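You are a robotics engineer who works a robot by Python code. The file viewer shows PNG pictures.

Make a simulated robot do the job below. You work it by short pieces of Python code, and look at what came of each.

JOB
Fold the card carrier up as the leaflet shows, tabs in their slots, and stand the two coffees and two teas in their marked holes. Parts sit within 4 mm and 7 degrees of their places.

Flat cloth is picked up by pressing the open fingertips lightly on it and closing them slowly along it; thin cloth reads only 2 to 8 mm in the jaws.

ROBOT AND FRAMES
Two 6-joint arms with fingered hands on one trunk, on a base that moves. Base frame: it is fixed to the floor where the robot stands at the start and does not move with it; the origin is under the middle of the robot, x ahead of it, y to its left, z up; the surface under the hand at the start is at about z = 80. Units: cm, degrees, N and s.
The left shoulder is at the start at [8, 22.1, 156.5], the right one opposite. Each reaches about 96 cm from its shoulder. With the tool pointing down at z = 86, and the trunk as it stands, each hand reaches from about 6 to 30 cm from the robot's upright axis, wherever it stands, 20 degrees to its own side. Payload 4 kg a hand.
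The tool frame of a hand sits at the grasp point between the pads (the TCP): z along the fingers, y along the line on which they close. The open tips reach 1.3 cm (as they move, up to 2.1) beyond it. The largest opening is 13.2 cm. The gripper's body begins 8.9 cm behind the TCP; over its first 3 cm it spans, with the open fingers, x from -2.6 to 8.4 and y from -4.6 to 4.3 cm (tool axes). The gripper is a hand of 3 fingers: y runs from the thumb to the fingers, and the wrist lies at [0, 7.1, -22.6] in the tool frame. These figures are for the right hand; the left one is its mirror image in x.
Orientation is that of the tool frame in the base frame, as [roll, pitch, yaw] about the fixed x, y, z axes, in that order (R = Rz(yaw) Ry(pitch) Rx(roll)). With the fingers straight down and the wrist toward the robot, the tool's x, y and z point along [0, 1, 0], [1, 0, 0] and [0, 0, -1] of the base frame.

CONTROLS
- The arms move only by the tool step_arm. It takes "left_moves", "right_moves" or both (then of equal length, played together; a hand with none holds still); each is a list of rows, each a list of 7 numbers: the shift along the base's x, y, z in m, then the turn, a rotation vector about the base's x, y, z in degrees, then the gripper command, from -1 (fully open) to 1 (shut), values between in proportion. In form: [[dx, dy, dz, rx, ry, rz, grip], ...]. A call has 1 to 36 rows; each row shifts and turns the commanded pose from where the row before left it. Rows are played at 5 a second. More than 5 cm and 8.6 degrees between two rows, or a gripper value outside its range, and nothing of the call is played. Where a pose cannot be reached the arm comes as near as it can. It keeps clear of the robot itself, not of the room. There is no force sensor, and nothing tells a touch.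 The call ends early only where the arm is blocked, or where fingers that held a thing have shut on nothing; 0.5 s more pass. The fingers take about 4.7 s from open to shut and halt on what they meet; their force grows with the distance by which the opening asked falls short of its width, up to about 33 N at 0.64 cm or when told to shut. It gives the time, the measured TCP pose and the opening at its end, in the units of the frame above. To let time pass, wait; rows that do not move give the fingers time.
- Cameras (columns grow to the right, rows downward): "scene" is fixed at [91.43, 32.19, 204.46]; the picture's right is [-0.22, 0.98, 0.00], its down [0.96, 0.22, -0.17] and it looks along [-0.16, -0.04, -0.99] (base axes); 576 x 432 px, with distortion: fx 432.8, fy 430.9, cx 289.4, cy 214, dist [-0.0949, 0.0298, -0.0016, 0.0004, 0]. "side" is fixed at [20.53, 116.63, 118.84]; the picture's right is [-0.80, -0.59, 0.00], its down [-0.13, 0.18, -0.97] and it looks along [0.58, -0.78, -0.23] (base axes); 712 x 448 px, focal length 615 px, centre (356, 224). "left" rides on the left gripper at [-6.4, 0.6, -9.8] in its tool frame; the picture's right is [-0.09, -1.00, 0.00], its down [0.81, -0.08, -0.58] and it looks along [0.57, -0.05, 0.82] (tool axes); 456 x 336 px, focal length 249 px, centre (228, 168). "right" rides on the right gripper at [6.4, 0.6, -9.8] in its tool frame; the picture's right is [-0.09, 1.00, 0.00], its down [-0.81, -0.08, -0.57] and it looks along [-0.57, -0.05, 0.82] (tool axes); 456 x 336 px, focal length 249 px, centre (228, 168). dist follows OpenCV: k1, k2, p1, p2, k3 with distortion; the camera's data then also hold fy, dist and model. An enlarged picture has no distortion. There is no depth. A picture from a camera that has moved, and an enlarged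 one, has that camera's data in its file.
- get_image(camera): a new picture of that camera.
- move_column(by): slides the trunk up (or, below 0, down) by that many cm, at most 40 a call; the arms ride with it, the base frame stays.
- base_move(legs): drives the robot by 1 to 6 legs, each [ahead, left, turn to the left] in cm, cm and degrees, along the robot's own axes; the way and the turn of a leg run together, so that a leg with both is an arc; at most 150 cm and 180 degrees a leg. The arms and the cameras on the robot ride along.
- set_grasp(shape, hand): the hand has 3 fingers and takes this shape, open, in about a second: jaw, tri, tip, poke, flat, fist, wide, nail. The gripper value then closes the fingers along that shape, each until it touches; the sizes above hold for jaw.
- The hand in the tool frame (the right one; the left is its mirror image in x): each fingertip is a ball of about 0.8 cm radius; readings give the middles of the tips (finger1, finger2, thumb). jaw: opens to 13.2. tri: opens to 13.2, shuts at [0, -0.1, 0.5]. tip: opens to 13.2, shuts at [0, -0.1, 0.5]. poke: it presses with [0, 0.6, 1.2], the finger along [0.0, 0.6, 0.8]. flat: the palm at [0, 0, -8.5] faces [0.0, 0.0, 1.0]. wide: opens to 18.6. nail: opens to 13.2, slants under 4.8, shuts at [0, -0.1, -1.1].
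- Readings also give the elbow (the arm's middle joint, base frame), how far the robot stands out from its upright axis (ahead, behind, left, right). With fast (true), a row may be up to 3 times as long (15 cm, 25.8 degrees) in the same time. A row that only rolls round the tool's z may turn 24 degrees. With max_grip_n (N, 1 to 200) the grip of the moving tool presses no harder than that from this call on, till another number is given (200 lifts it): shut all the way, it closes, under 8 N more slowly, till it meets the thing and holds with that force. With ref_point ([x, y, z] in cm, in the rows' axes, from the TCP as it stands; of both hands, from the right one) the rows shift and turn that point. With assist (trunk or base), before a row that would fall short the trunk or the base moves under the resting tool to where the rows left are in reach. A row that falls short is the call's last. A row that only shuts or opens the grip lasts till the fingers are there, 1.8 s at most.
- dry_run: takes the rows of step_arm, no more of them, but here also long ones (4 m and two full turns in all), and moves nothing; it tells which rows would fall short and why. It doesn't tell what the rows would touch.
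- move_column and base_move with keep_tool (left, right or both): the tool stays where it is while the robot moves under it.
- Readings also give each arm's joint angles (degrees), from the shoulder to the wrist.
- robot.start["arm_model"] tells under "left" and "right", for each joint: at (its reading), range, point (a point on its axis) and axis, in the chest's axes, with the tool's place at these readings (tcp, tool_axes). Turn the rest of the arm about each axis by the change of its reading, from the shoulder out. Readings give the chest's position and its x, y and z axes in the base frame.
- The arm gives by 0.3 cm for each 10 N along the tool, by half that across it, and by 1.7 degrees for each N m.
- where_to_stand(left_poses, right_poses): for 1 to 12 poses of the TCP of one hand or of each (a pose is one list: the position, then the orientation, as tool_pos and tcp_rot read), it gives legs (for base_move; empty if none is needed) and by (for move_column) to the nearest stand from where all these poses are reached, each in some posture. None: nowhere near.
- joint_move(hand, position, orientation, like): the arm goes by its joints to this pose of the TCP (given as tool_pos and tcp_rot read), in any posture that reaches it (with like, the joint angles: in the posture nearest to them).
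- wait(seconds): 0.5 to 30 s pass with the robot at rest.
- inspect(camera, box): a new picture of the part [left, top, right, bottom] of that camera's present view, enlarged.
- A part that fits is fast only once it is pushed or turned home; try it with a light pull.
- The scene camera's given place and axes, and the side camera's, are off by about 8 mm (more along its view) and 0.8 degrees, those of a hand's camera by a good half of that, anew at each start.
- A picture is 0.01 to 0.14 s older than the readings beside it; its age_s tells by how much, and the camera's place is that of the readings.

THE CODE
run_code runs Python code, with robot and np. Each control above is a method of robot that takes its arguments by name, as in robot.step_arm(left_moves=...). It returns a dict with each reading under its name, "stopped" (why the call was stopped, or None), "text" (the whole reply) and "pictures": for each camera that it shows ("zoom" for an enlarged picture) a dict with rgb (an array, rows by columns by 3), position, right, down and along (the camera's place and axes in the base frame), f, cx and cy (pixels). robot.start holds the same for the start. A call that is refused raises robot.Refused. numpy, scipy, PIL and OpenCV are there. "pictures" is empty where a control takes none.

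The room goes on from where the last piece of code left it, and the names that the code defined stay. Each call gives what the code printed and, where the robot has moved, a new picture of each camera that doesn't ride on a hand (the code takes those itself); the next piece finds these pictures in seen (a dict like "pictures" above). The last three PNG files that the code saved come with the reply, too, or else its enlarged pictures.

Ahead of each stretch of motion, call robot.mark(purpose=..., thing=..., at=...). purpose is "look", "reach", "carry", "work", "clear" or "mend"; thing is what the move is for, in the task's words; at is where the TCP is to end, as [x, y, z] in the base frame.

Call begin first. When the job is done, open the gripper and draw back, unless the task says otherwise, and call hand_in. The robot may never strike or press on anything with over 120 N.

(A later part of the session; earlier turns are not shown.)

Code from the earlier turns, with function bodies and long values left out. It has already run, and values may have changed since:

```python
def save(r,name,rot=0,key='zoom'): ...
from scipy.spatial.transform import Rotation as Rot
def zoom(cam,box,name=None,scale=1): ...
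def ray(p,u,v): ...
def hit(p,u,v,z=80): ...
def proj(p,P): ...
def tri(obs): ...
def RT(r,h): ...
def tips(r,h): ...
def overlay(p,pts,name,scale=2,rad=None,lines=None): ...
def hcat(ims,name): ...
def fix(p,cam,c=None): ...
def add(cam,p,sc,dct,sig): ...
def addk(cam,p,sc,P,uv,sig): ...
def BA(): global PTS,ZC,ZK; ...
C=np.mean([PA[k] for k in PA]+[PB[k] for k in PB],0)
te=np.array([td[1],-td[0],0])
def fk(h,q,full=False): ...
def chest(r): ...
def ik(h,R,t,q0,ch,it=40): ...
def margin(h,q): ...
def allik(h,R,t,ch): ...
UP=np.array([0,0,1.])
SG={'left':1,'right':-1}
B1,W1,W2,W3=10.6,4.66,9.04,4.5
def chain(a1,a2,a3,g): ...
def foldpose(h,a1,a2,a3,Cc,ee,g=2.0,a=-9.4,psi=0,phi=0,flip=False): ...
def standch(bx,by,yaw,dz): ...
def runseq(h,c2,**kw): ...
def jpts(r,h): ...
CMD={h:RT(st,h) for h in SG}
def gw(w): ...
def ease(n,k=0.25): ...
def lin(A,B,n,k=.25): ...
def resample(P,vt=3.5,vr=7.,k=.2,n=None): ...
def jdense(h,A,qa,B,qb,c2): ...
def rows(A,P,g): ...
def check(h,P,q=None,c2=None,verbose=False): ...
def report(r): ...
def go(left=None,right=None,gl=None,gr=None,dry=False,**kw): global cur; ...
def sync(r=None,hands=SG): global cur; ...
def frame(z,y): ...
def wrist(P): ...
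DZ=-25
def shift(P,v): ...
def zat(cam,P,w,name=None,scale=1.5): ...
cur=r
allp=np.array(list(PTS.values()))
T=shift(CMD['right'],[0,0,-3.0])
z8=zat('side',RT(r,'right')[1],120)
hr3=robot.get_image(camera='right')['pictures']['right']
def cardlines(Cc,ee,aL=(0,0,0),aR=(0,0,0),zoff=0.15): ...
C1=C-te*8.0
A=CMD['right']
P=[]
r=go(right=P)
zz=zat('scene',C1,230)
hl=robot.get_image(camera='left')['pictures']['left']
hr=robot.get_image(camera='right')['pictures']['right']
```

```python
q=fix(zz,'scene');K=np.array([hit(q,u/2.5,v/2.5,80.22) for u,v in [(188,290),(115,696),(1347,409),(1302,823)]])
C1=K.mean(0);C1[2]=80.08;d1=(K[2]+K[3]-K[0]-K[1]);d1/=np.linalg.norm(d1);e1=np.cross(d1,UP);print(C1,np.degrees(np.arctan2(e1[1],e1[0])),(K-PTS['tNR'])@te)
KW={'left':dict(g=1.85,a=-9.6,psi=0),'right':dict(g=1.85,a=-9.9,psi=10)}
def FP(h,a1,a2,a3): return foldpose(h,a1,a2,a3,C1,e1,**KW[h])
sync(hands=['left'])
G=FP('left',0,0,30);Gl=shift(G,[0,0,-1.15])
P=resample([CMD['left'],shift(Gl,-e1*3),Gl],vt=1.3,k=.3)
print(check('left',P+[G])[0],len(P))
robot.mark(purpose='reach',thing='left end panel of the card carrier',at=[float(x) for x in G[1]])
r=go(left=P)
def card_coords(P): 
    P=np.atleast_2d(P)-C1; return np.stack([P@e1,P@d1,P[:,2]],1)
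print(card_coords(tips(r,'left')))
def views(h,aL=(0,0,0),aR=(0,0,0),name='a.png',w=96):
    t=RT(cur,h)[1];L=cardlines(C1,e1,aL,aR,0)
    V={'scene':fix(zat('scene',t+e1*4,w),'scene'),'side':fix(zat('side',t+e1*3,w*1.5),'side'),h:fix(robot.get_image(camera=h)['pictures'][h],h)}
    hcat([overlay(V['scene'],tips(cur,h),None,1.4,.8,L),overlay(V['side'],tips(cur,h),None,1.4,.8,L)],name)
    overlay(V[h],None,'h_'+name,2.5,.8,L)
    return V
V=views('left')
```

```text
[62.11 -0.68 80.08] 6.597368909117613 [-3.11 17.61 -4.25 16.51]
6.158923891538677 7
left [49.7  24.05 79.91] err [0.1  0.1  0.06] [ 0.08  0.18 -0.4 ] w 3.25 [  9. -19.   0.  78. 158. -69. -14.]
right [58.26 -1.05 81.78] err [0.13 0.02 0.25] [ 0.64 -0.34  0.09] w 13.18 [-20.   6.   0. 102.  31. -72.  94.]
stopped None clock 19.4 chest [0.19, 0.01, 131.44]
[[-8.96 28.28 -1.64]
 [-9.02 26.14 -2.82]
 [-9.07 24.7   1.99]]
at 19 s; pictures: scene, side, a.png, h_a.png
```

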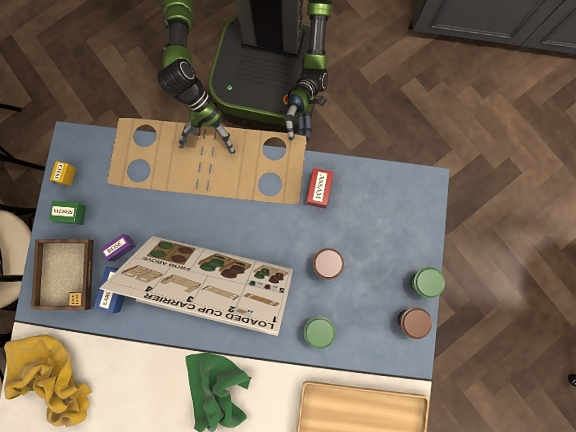

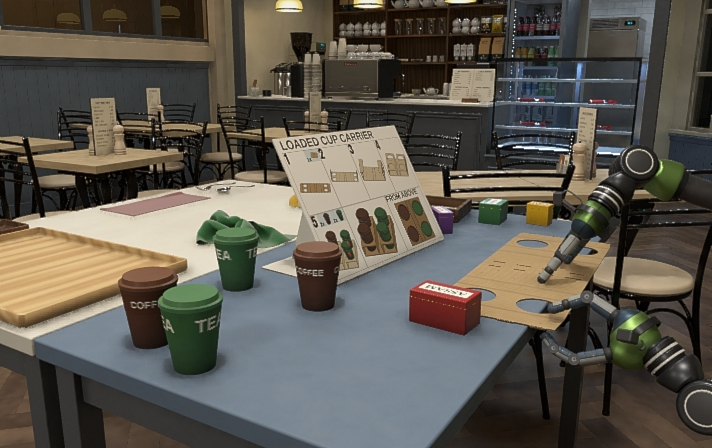

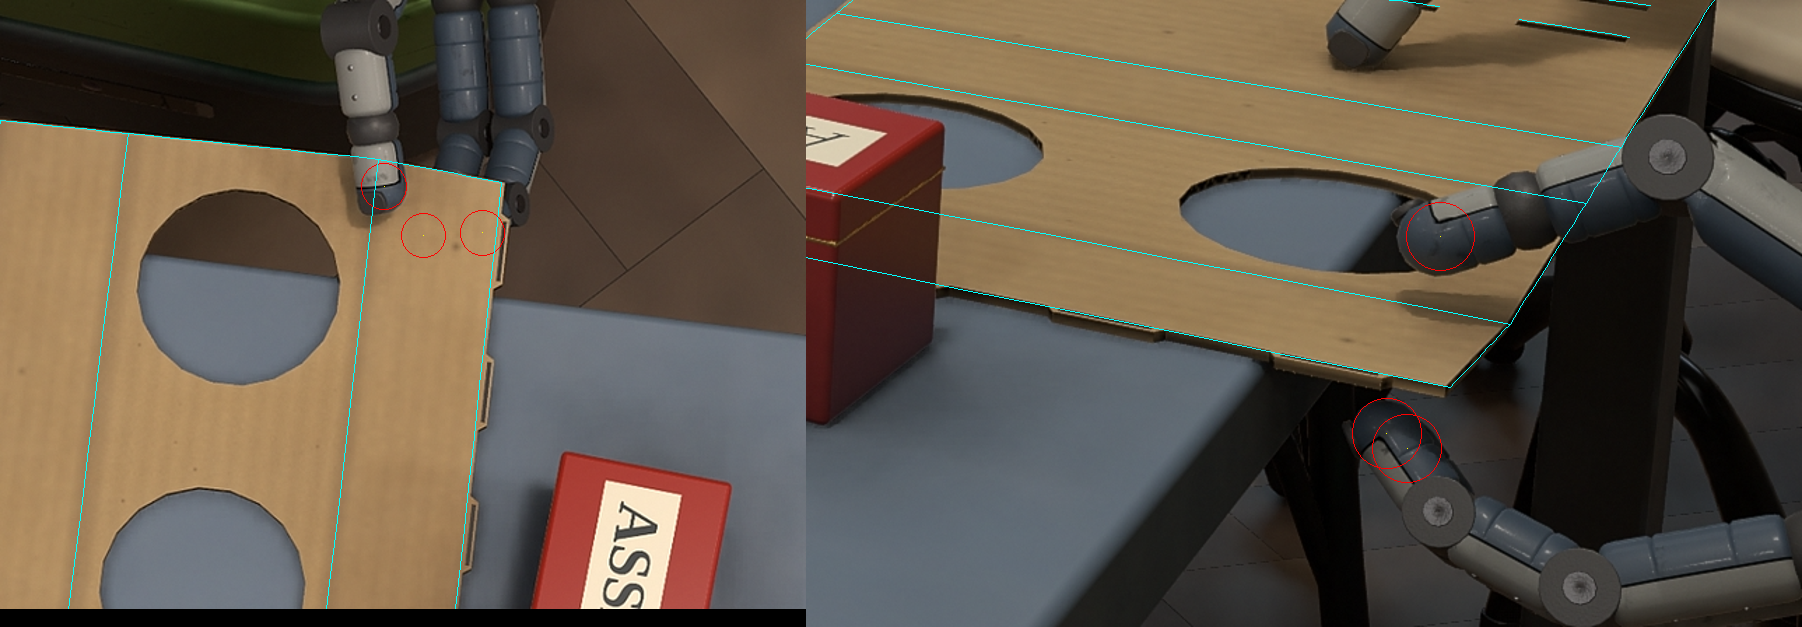

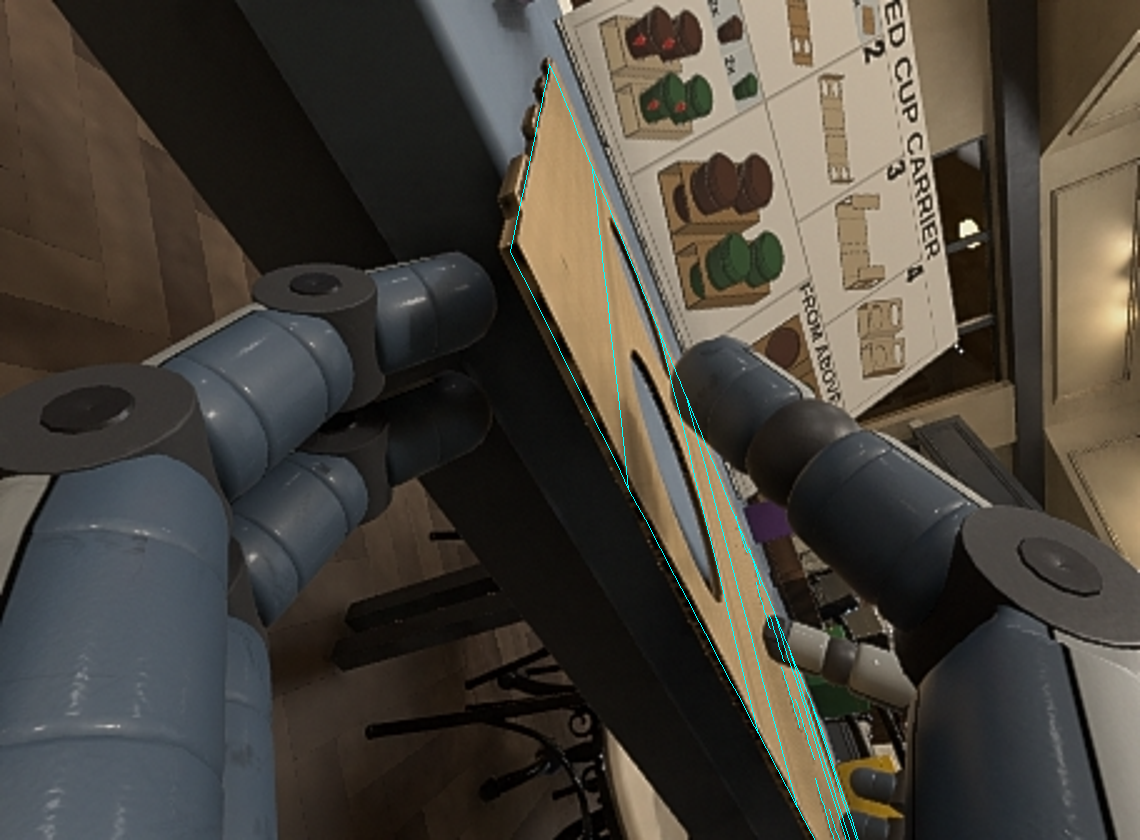

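```python
C1[2]=80.02
G=FP('left',0,0,30)
P=lin(CMD['left'],G,6,k=.1)+[G]
g=[gw(w) for w in (2.6,2.1,1.6,1.1,.6,0,0)]
robot.mark(purpose='work',thing='left end panel of the card carrier',at=[float(x) for x in G[1]])
r=go(left=P,gl=g,max_grip_n=20);print(r['left_fingertips'],card_coords(tips(r,'left')))
V=views('left',(0,0,30))
```

```text
left [49.75 24.06 81.08] err [0.15 0.11 0.14] [-0.23  0.24 -0.25] w 1.1 [  9. -20.   0.  81. 158. -67. -13.]
right [58.23 -1.04 81.75] err [0.1  0.03 0.22] [ 0.63 -0.24  0.09] w 13.15 [-20.   6.   0. 102.  31. -72.  94.]
stopped None clock 21.5 chest [0.18, -0.01, 131.44]
[[-1.24, 1.24, 0.45], [1.13, 0.39, 0.06], [-0.04, -0.83, 0.18]] [[-8.99 27.69  0.6 ]
 [-9.39 25.21  0.16]
 [-9.26 25.62  1.8 ]]
at 21 s; pictures: scene, side, a.png, h_a.png
```

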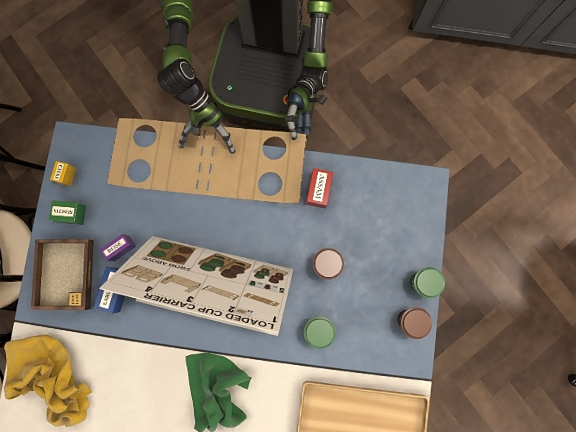

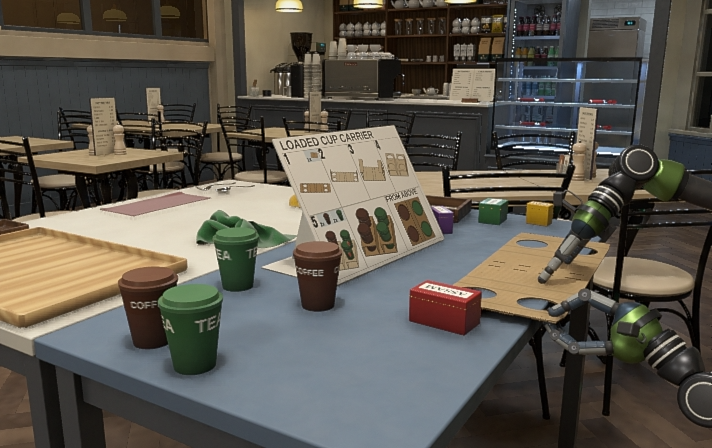

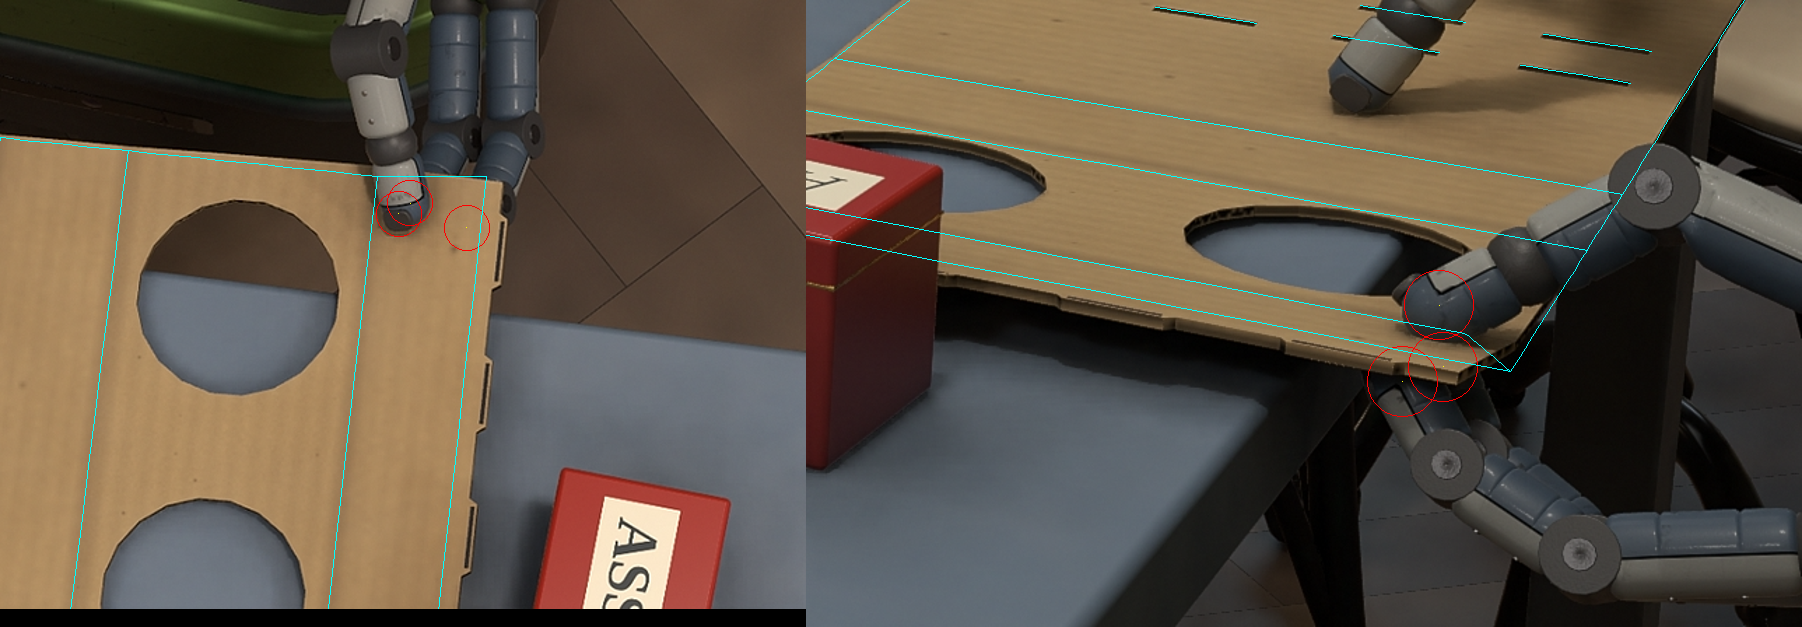

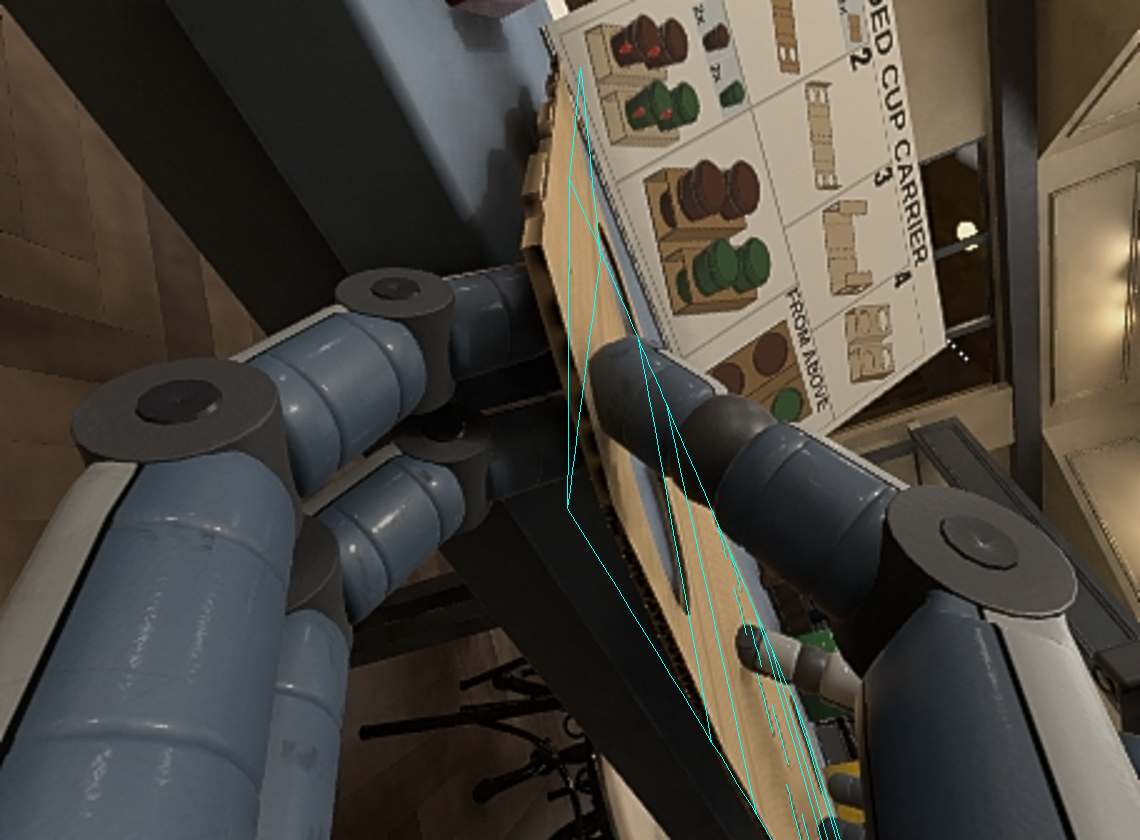

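```python
LEAD={'left':20,'right':20}
def FP(h,a1,a2,a3,lead=None):
    R,t=foldpose(h,a1,a2,a3,C1,e1,**KW[h]);lead=LEAD[h] if lead is None else lead
    return Rot.from_rotvec(e1*SG[h]*np.radians(lead)).as_matrix()@R,t
KW['left']['g']=1.7
P=resample([CMD['left']]+[FP('left',0,0,a) for a in (35,40,45)],vt=1,vr=6,k=.3)
print(len(P),check('left',P)[0])
robot.mark(purpose='work',thing='left end panel of the card carrier',at=[float(x) for x in P[-1][1]])
r=go(left=P);print(r['left_fingertips'],card_coords(tips(r,'left')))
V=views('left',(0,0,45))
```

```text
9 8.188370379053168
left [49.7  23.65 81.39] err [0.05 0.1  0.17] [-0.49 -0.1   0.21] w 1.0 [ 16. -22.   0.  89. 127. -60. -20.]
right [58.21 -1.03 81.76] err [0.08 0.04 0.23] [ 0.63 -0.24 -0.01] w 13.21 [-20.   6.   0. 102.  31. -72.  94.]
stopped None clock 23.8 chest [0.14, 0.01, 131.44]
[[-1.28, 1.3, 0.52], [1.21, 0.22, 0.08], [0.05, -0.88, 0.08]] [[-9.02 27.32  1.97]
 [-9.46 25.27  0.18]
 [-9.45 24.78  1.7 ]]
at 24 s; pictures: scene, side, a.png, h_a.png
```

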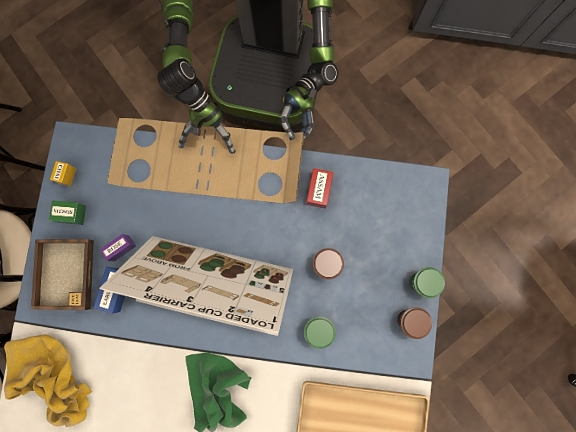

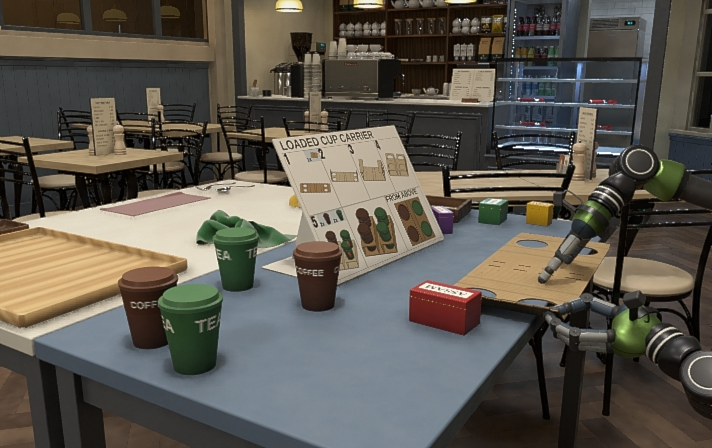

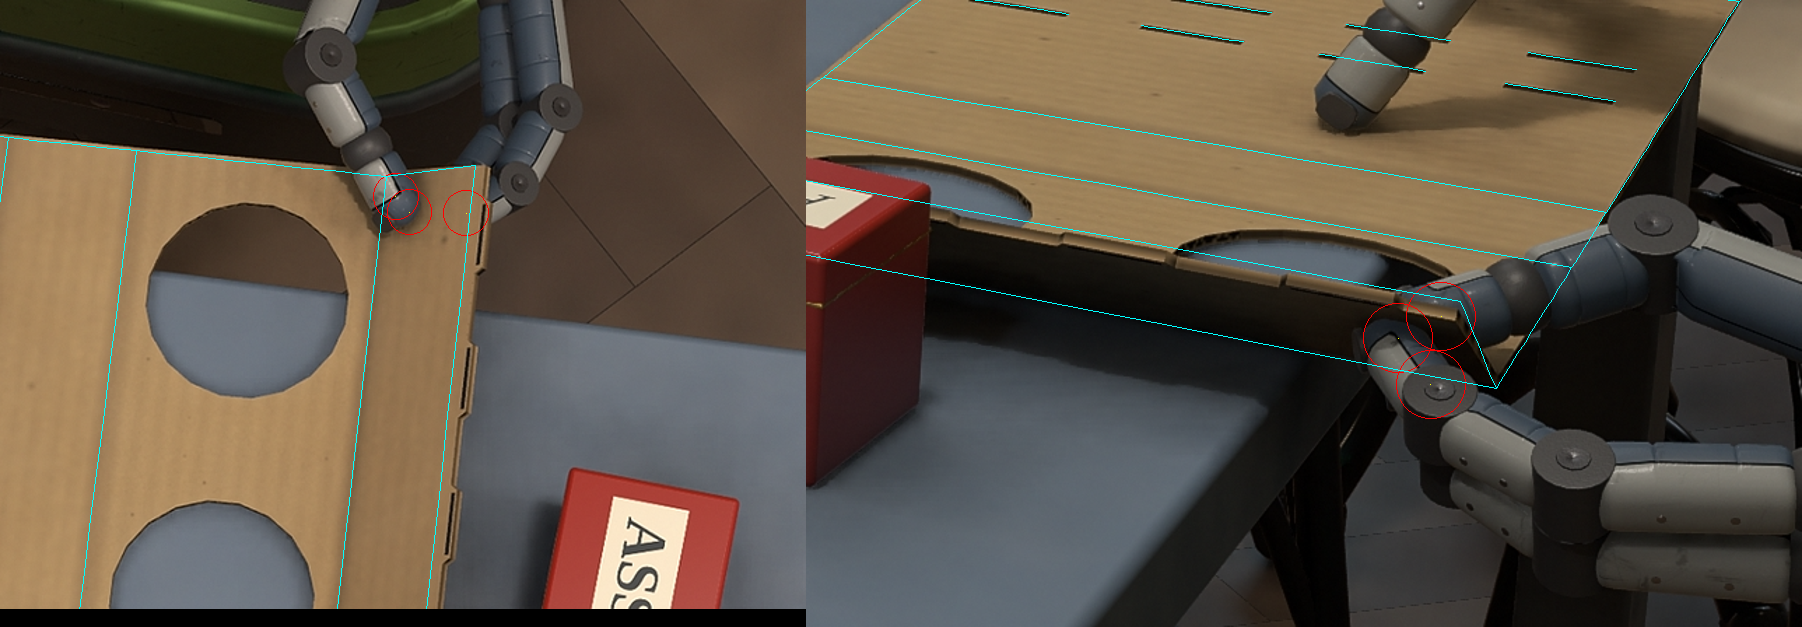

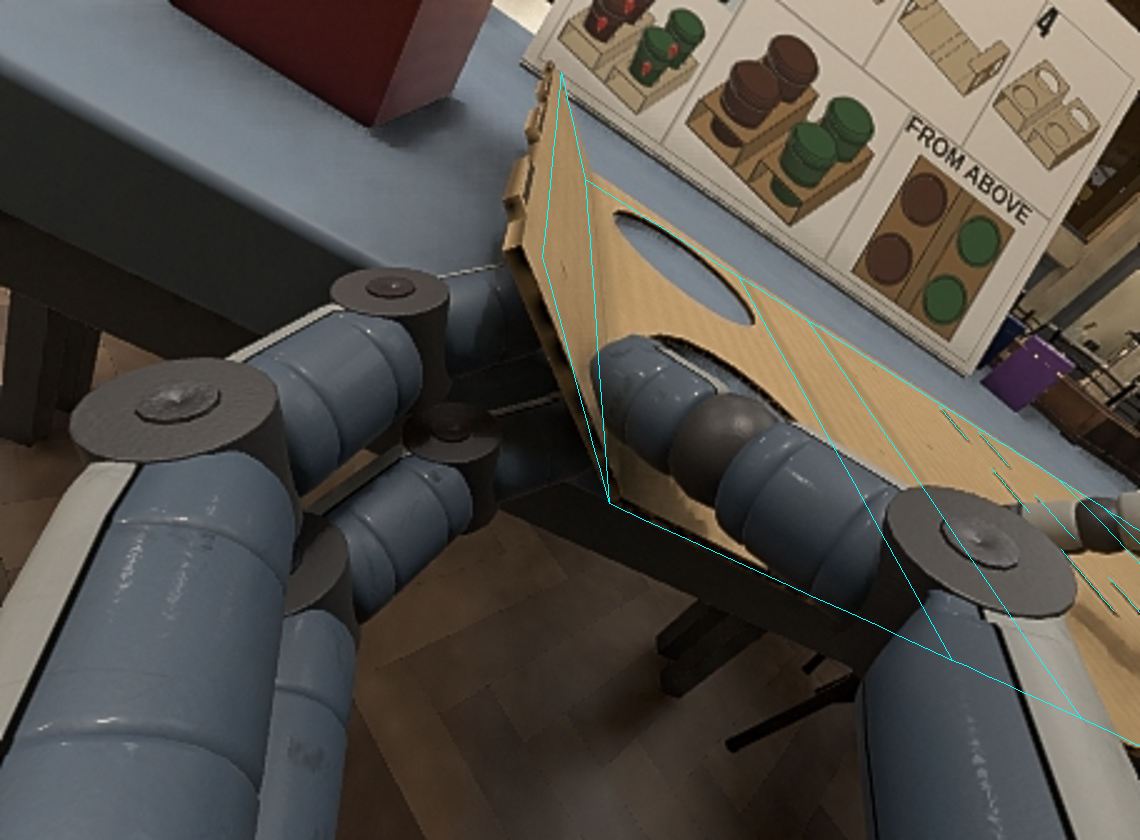

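```python
LEAD['left']=25
P=resample([CMD['left']]+[FP('left',0,0,a) for a in range(45,91,5)],vt=1,vr=8,k=.3)
print(len(P),check('left',P)[0])
robot.mark(purpose='work',thing='left end panel of the card carrier',at=[float(x) for x in P[-1][1]])
r=go(left=P);print(r['left_fingertips'],card_coords(tips(r,'left')))
V=views('left',(0,0,90))
```

```text
9 39.83283369886634
left [49.76 23.32 81.52] err [-0.03  0.96 -0.2 ] [-33.97  -3.99   0.2 ] w 1.0 [ 17. -24.   0.  94. 113. -55. -22.]
right [58.26 -1.03 81.75] err [0.13 0.04 0.22] [ 0.63 -0.24 -0.01] w 13.21 [-20.   6.   0. 102.  31. -72.  94.]
stopped None clock 25.0 chest [0.14, 0.02, 131.44]
[[-1.28, 1.3, 0.52], [1.21, 0.22, 0.08], [0.05, -0.88, 0.08]] [[-9.   26.75  2.56]
 [-9.44 25.28  0.27]
 [-9.43 24.38  1.59]]
at 25 s; pictures: scene, side, a.png, h_a.png
```

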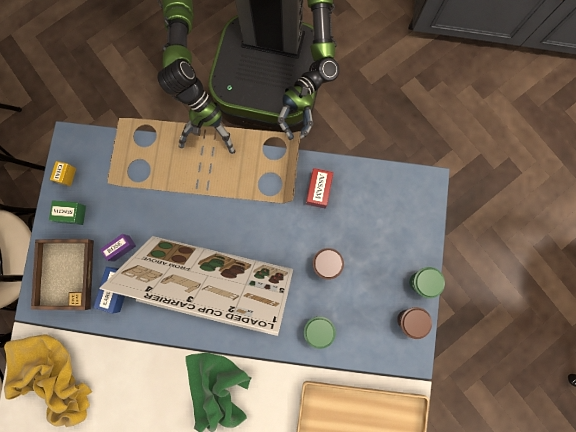

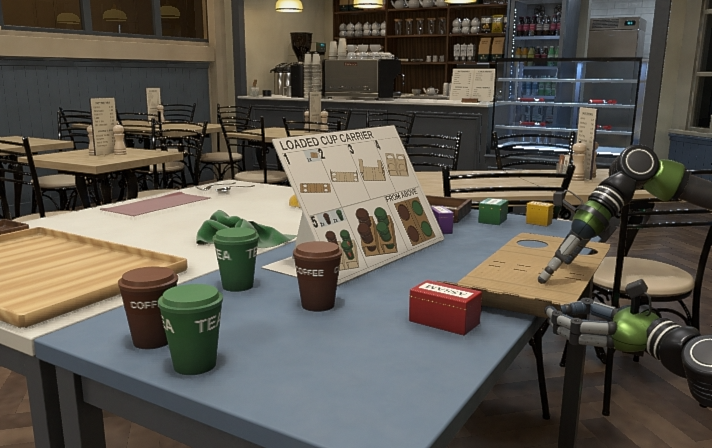

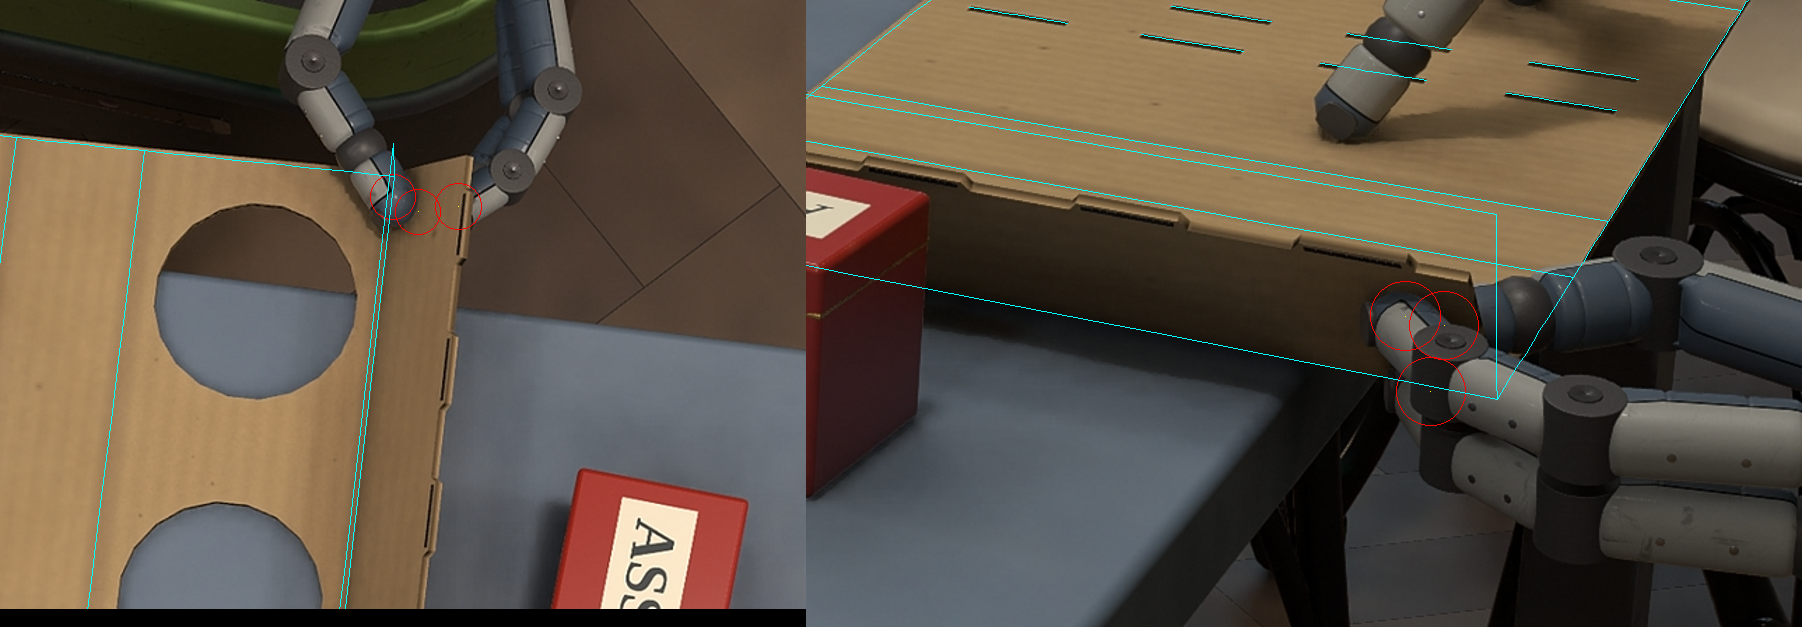

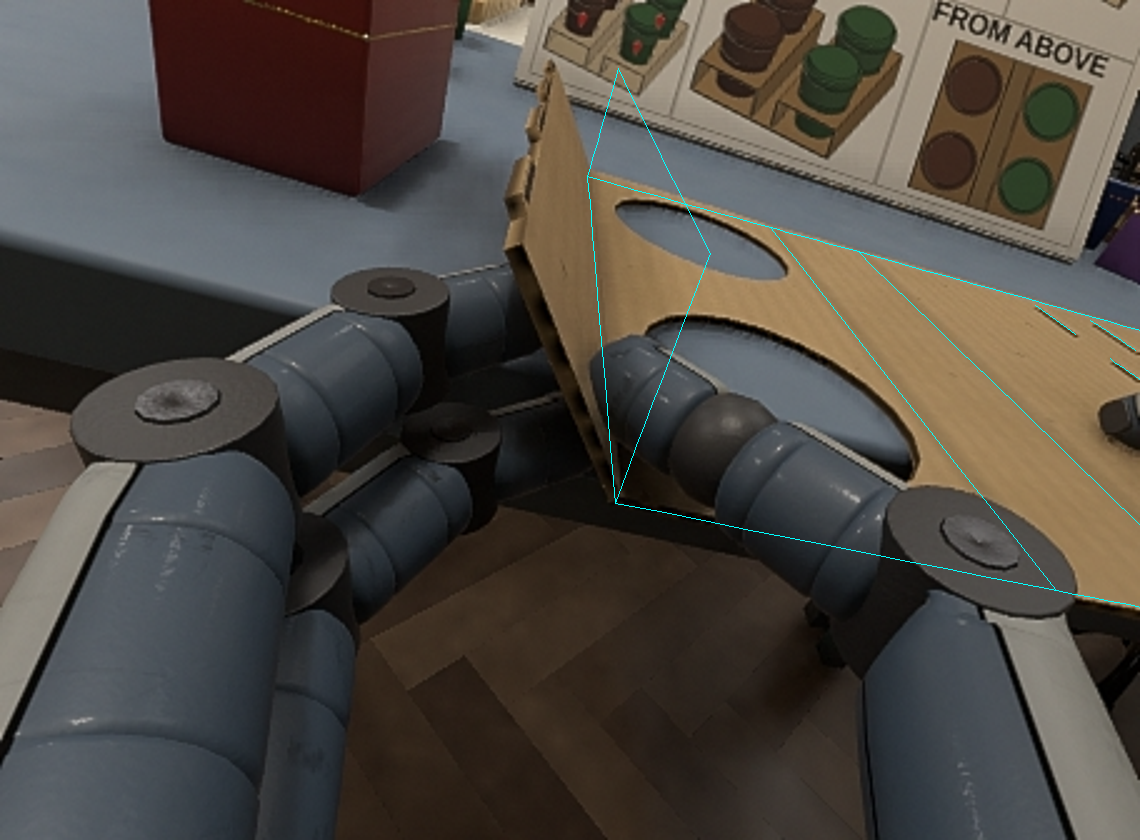

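```python
print(r['text'])
sync(hands=['left'])
P=resample([CMD['left']]+[FP('left',0,0,a) for a in range(60,91,5)],vt=1,vr=8,k=.3)
go(left=P,dry=True);check('left',P,verbose=True);
```

```text
clock: 25.0
left_tool_pos: [49.76, 23.32, 81.52]
left_tcp_rot: [-90.0, 80.8, -83.2]
left_gripper_width: 1.0
left_shape: jaw
left_fingertips: [[-1.28, 1.3, 0.52], [1.21, 0.22, 0.08], [0.05, -0.88, 0.08]]
left_joint angles: [16.6, -23.7, 0.0, 93.8, 112.6, -55.1, -22.1]
left_elbow: [-3.08, 18.82, 95.53]
left hand out of reach, approached as far as the arm can: row 4 (row 4: the arm would meet the robot's body; short by 0.2 cm and 6.0 degrees)
right_tool_pos: [58.26, -1.03, 81.75]
right_tcp_rot: [177.3, -30.3, 5.1]
right_gripper_width: 13.21
right_shape: jaw
right_fingertips: [[1.16, 7.4, 0.57], [-1.23, 7.42, 0.53], [0.03, -7.48, 0.41]]
right_joint angles: [-19.6, 6.3, 0.0, 101.6, 30.7, -72.4, 94.2]
right_elbow: [15.38, -18.95, 94.63]
left joints allow a turn about the tool's z of: [0.0, -50.0]
trunk travel left (down, up): [-56.7, 27.3]
robot x, y, heading: [0.33, 0.14, -0.2]
stands out: [61.0, 29.0, 34.3, 31.2]
chest position: [0.14, 0.02, 131.44]
chest axes: [[1.0, 0.0, -0.0006], [0.0, 1.0, -0.0004], [0.0006, 0.0004, 1.0]]
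left hand would fall short: row 2, 3, 4, 5, 6 (row 2: the arm would meet the robot's body; short by 0.1 cm and 5.0 degrees; another posture of the arm reaches the last pose; with assist the robot looks for a place from which the rows are in reach)
left fingertips at the last pose, as now bent (base frame): [[50.3, 23.1, 83.3], [49.9, 23.1, 80.7], [50.1, 21.6, 81.3]]
[49.7 23.2 81.5] [ 17. -24.   0.  94. 110. -55. -22.] 42
[49.7 23.1 81.5] [ 17. -24.   0.  96. 105. -53. -23.] 42
[49.7 22.9 81.6] [ 16. -25.   0.  98. 100. -51. -23.] 41
[49.7 22.8 81.7] [ 16. -25.   0.  99.  95. -48. -23.] 41
[49.8 22.6 81.7] [ 15. -26.   0. 101.  89. -46. -23.] 40
[49.8 22.4 81.7] [ 13. -26.   0. 102.  84. -43. -22.] 40
[49.8 22.4 81.7] [ 13. -26.   0. 103.  81. -42. -22.] 40
at 25 s; pictures: scene, side
```

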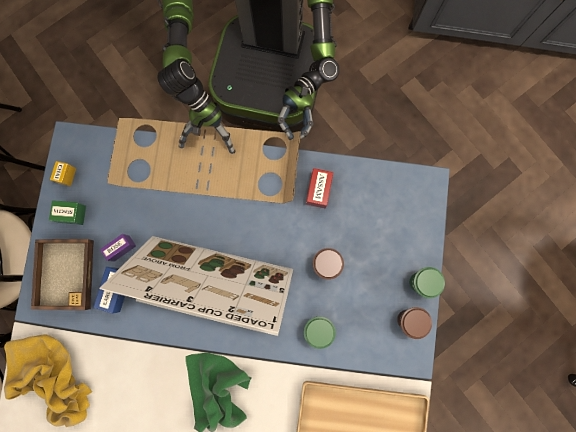

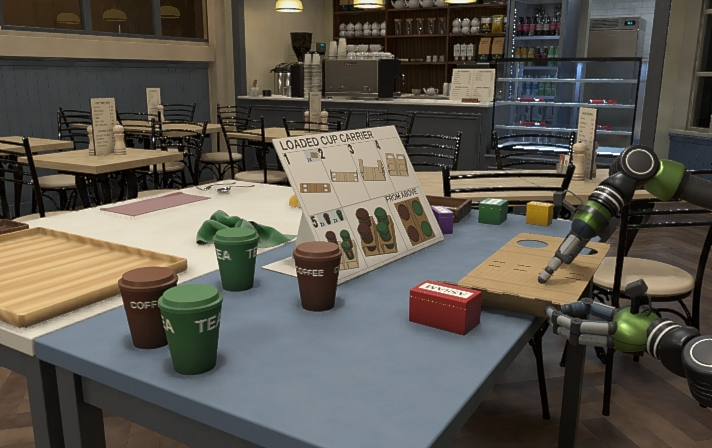

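```python
def as_from(P,bx,by,yaw,dz=0):
    o=np.array(cur['robot x, y, heading'][:2]+[0.]);Rz=Rot.from_euler('z',-yaw,degrees=True).as_matrix()
    return Rz@P[0],o+Rz@(P[1]-o-[bx,by,dz])
def first(r): return [l[:230] for l in r['text'].split('\n') if 'fingertips' not in l]
def dry(left=None,right=None,g=1):
    a={}
    if left is not None:a['left_moves']=rows(CMD['left'],left,g)
    if right is not None:a['right_moves']=rows(CMD['right'],right,g)
    return first(robot.dry_run(**a))
s23=[(0,0,a) for a in (25,45,70,90)]+[(0,a,90) for a in (20,45,70,90)]
s4=[(a,90,90) for a in (15,30,45,60,75,90)]
for stand in [(-8,-8,6.6),(-12,-9,6.6),(-15,-9,6.6),(-12,-5,0),(-12,-5,6.6),(-12,0,0)]:
    Lp=[FP('left',*a,lead=8) for a in s23+s4];Rp=[FP('right',*a,lead=5) for a in s23+[(0,90,90)]*len(s4)]
    Lp=[as_from(p,*stand) for p in Lp];Rp=[as_from(p,*stand) for p in Rp]
    print(stand,dry(Lp,Rp))
    c2=standch(*stand,DZ)
    for h in SG:
        b=runseq(h,c2,**KW[h]);print('   ',h,b[1][:3,4].round(),b[1][:,3].min().round(),b[1][:,1].min().round())
```

```text
(-8, -8, 6.6) ['every row is in reach']
    left [173. 161. 148.] 59.0 -11.0
    right [189. 175. 162.] 60.0 -13.0
(-12, -9, 6.6) ['every row is in reach']
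    left [173. 161. 149.] 50.0 -5.0
    right [189. 177. 164.] 52.0 -6.0
(-15, -9, 6.6) ['every row is in reach']
    left [174. 162. 150.] 42.0 -1.0
    right [189. 176. 164.] 44.0 -2.0
(-12, -5, 0) ['every row is in reach']
    left [177. 164. 152.] 57.0 -9.0
    right [185. 173. 160.] 45.0 -3.0
(-12, -5, 6.6) ['every row is in reach']
    left [179. 166. 153.] 52.0 -6.0
    right [184. 171. 159.] 52.0 -7.0
(-12, 0, 0) ['every row is in reach']
    left [184. 171. 159.] 55.0 -10.0
    right [179. 167. 155.] 43.0 -3.0
at 25 s; pictures: scene, side
```

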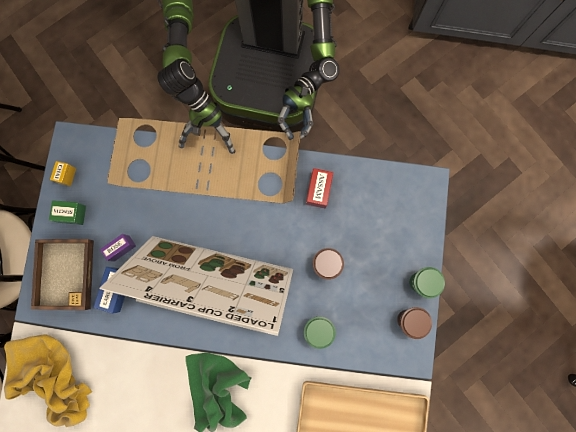

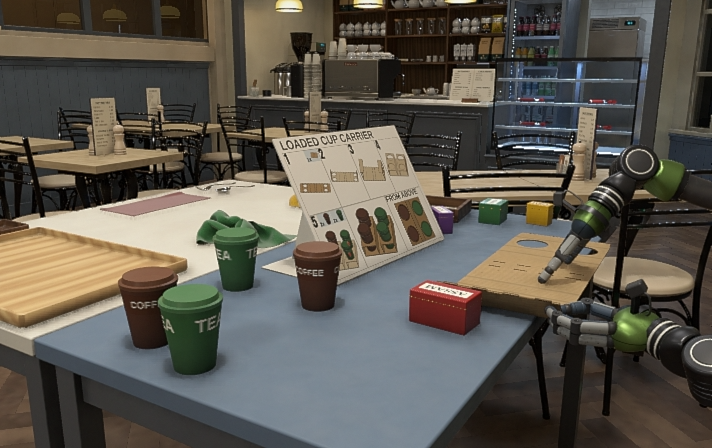

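```python
for stand in [(-9,0,0),(-10,2,0),(-12,2,0)]:
  for psi in (0,5):
    KW['right']['psi']=psi
    s23=[(0,0,a) for a in (25,45,70,90)]+[(0,a,90) for a in (20,45,70,90)]
    Lp=[FP('left',*a,lead=8) for a in s23+s4];Rp=[FP('right',*a,lead=5) for a in [(0,0,psi*1.5)]+s23[1:]+[(0,90,90)]*len(s4)]
    Lp=[as_from(p,*stand) for p in Lp];Rp=[as_from(p,*stand) for p in Rp]
    print(stand,psi,dry(Lp,Rp))
T=FP('left',0,0,48,lead=2)
P=lin(CMD['left'],T,6,k=.3)
robot.mark(purpose='mend',thing='left end panel of the card carrier',at=[float(x) for x in T[1]])
r=go(left=[CMD['left']]+P,gl=gw(2.6));print(r['left_fingertips'],card_coords(tips(r,'left')))
V=views('left',(0,0,45))
```

```text
(-9, 0, 0) 0 ['every row is in reach']
(-9, 0, 0) 5 ['every row is in reach']
(-10, 2, 0) 0 ['every row is in reach']
(-10, 2, 0) 5 ['every row is in reach']
(-12, 2, 0) 0 ['every row is in reach']
(-12, 2, 0) 5 ['every row is in reach']
left [49.67 23.57 81.2 ] err [ 0.01  0.08 -0.08] [ 0.42 -0.14 -0.13] w 2.51 [ 13. -21.   0.  85. 140. -63. -18.]
right [58.24 -1.02 81.75] err [0.11 0.05 0.22] [ 0.71 -0.13  0.24] w 13.21 [-20.   6.   0. 102.  31. -72.  94.]
stopped None clock 27.8 chest [0.15, 0.01, 131.44]
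[[-1.23, 2.15, 0.48], [1.18, 2.1, 0.44], [0.0, -2.2, 0.48]] [[-9.09 27.96  0.76]
 [-9.13 26.38 -1.07]
 [-9.1  23.82  2.58]]
at 28 s; pictures: scene, side, a.png, h_a.png
```

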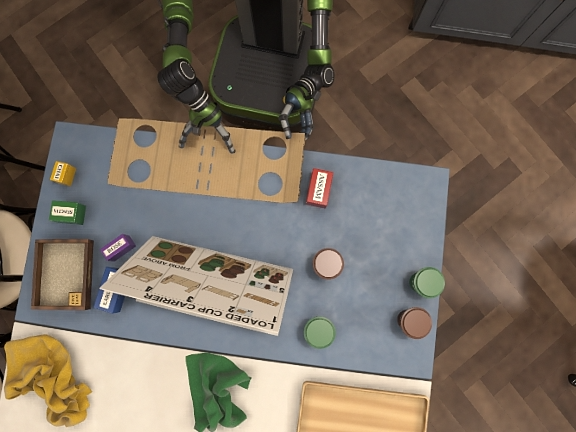

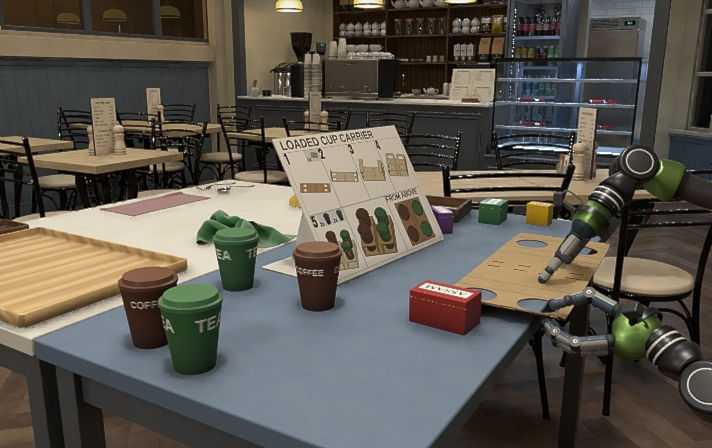

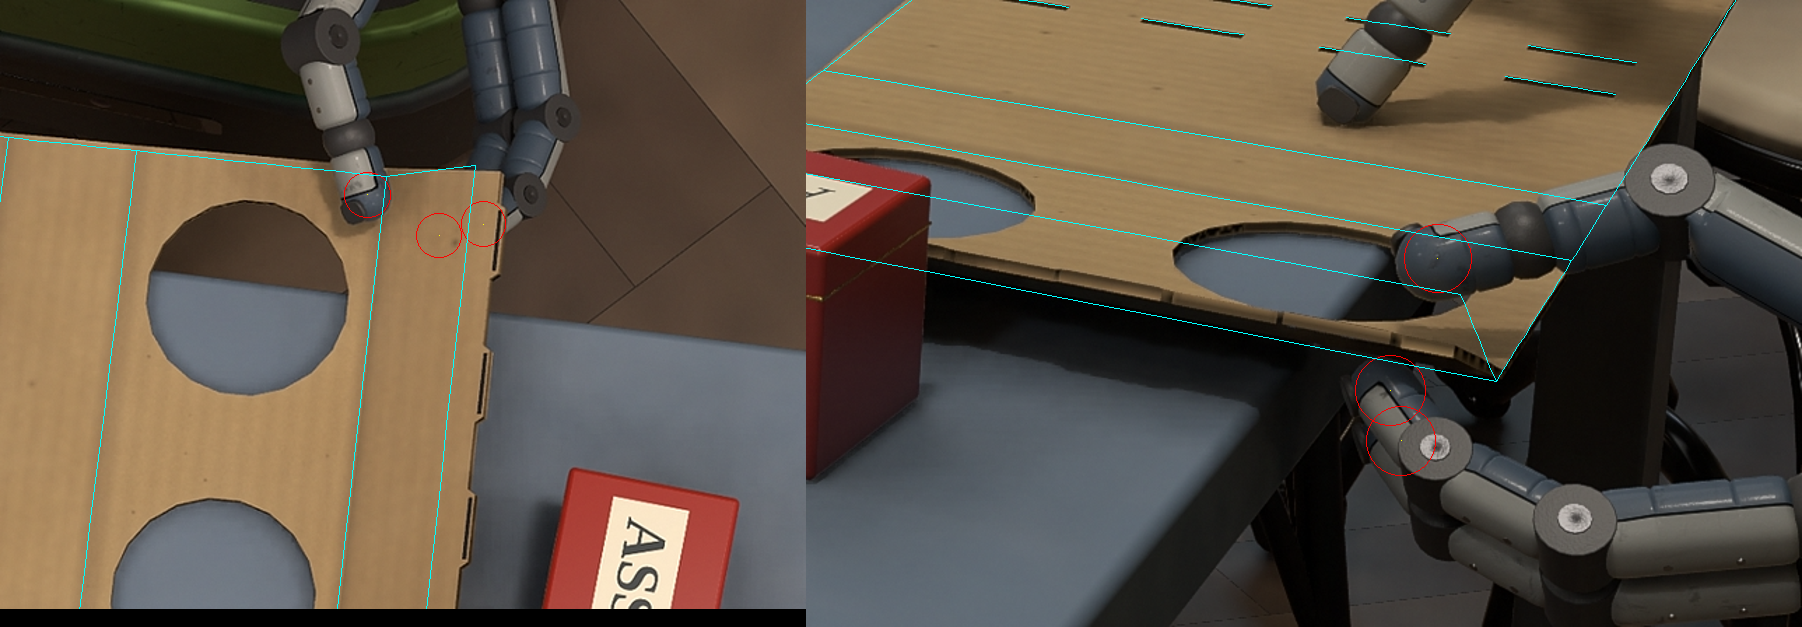

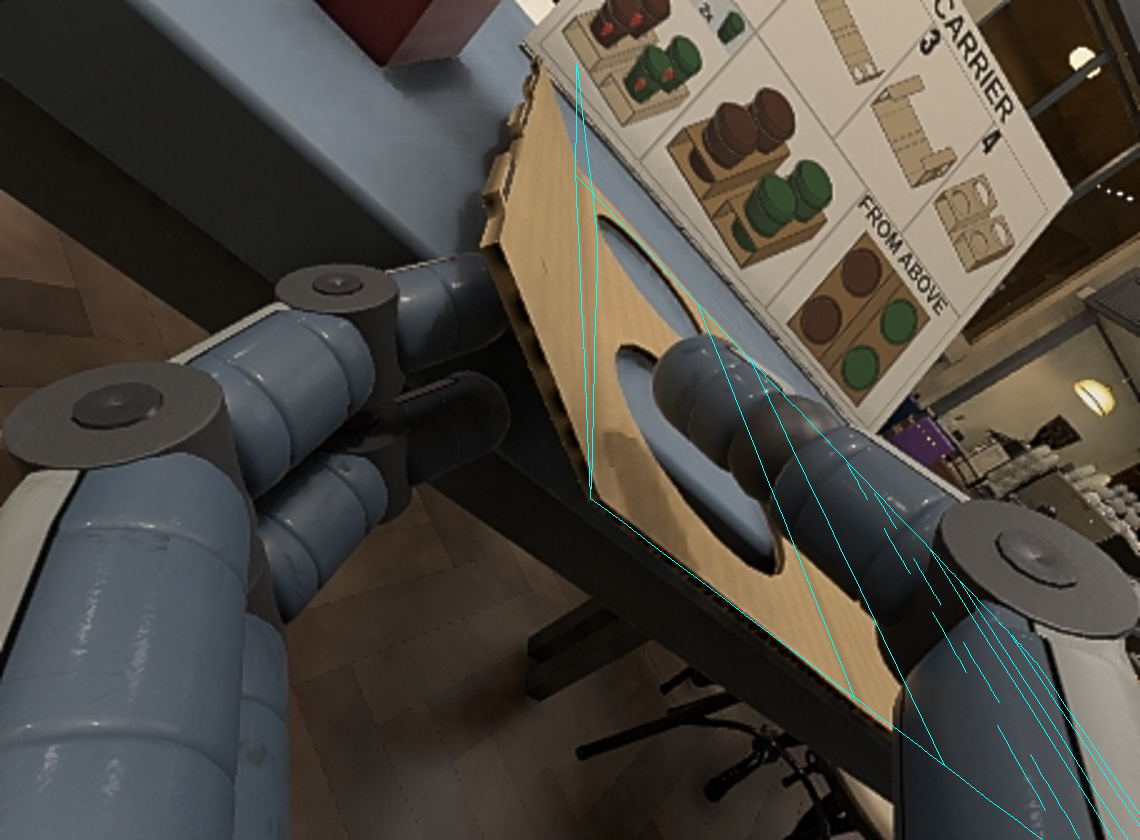

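```python
KW['left']['g']=1.8
T=FP('left',0,0,50,lead=0)
P=lin(CMD['left'],T,8,k=.1)
g=[gw(w) for w in (2.1,1.7,1.4,1.1,.85,.65,.5,.35)]
robot.mark(purpose='mend',thing='left end panel of the card carrier',at=[float(x) for x in T[1]])
r=go(left=P,gl=g);print(r['left_fingertips'],card_coords(tips(r,'left')))
V=views('left',(0,0,50))
```

```text
left [49.79 23.6  81.36] err [ 0.14  0.09 -0.04] [ 0.22 -0.17 -0.33] w 1.1 [ 13. -21.   0.  85. 140. -63. -18.]
right [58.24 -1.04 81.74] err [0.11 0.03 0.21] [ 0.62 -0.14  0.09] w 13.16 [-20.   6.   0. 102.  31. -72.  94.]
stopped None clock 30.0 chest [0.15, -0.01, 131.44]
[[-1.19, 1.0, 0.37], [1.21, 0.52, 0.01], [0.08, -0.82, 0.08]] [[-9.08 27.06  1.62]
 [-9.44 25.16  0.08]
 [-9.38 24.85  1.8 ]]
at 30 s; pictures: scene, side, a.png, h_a.png
```

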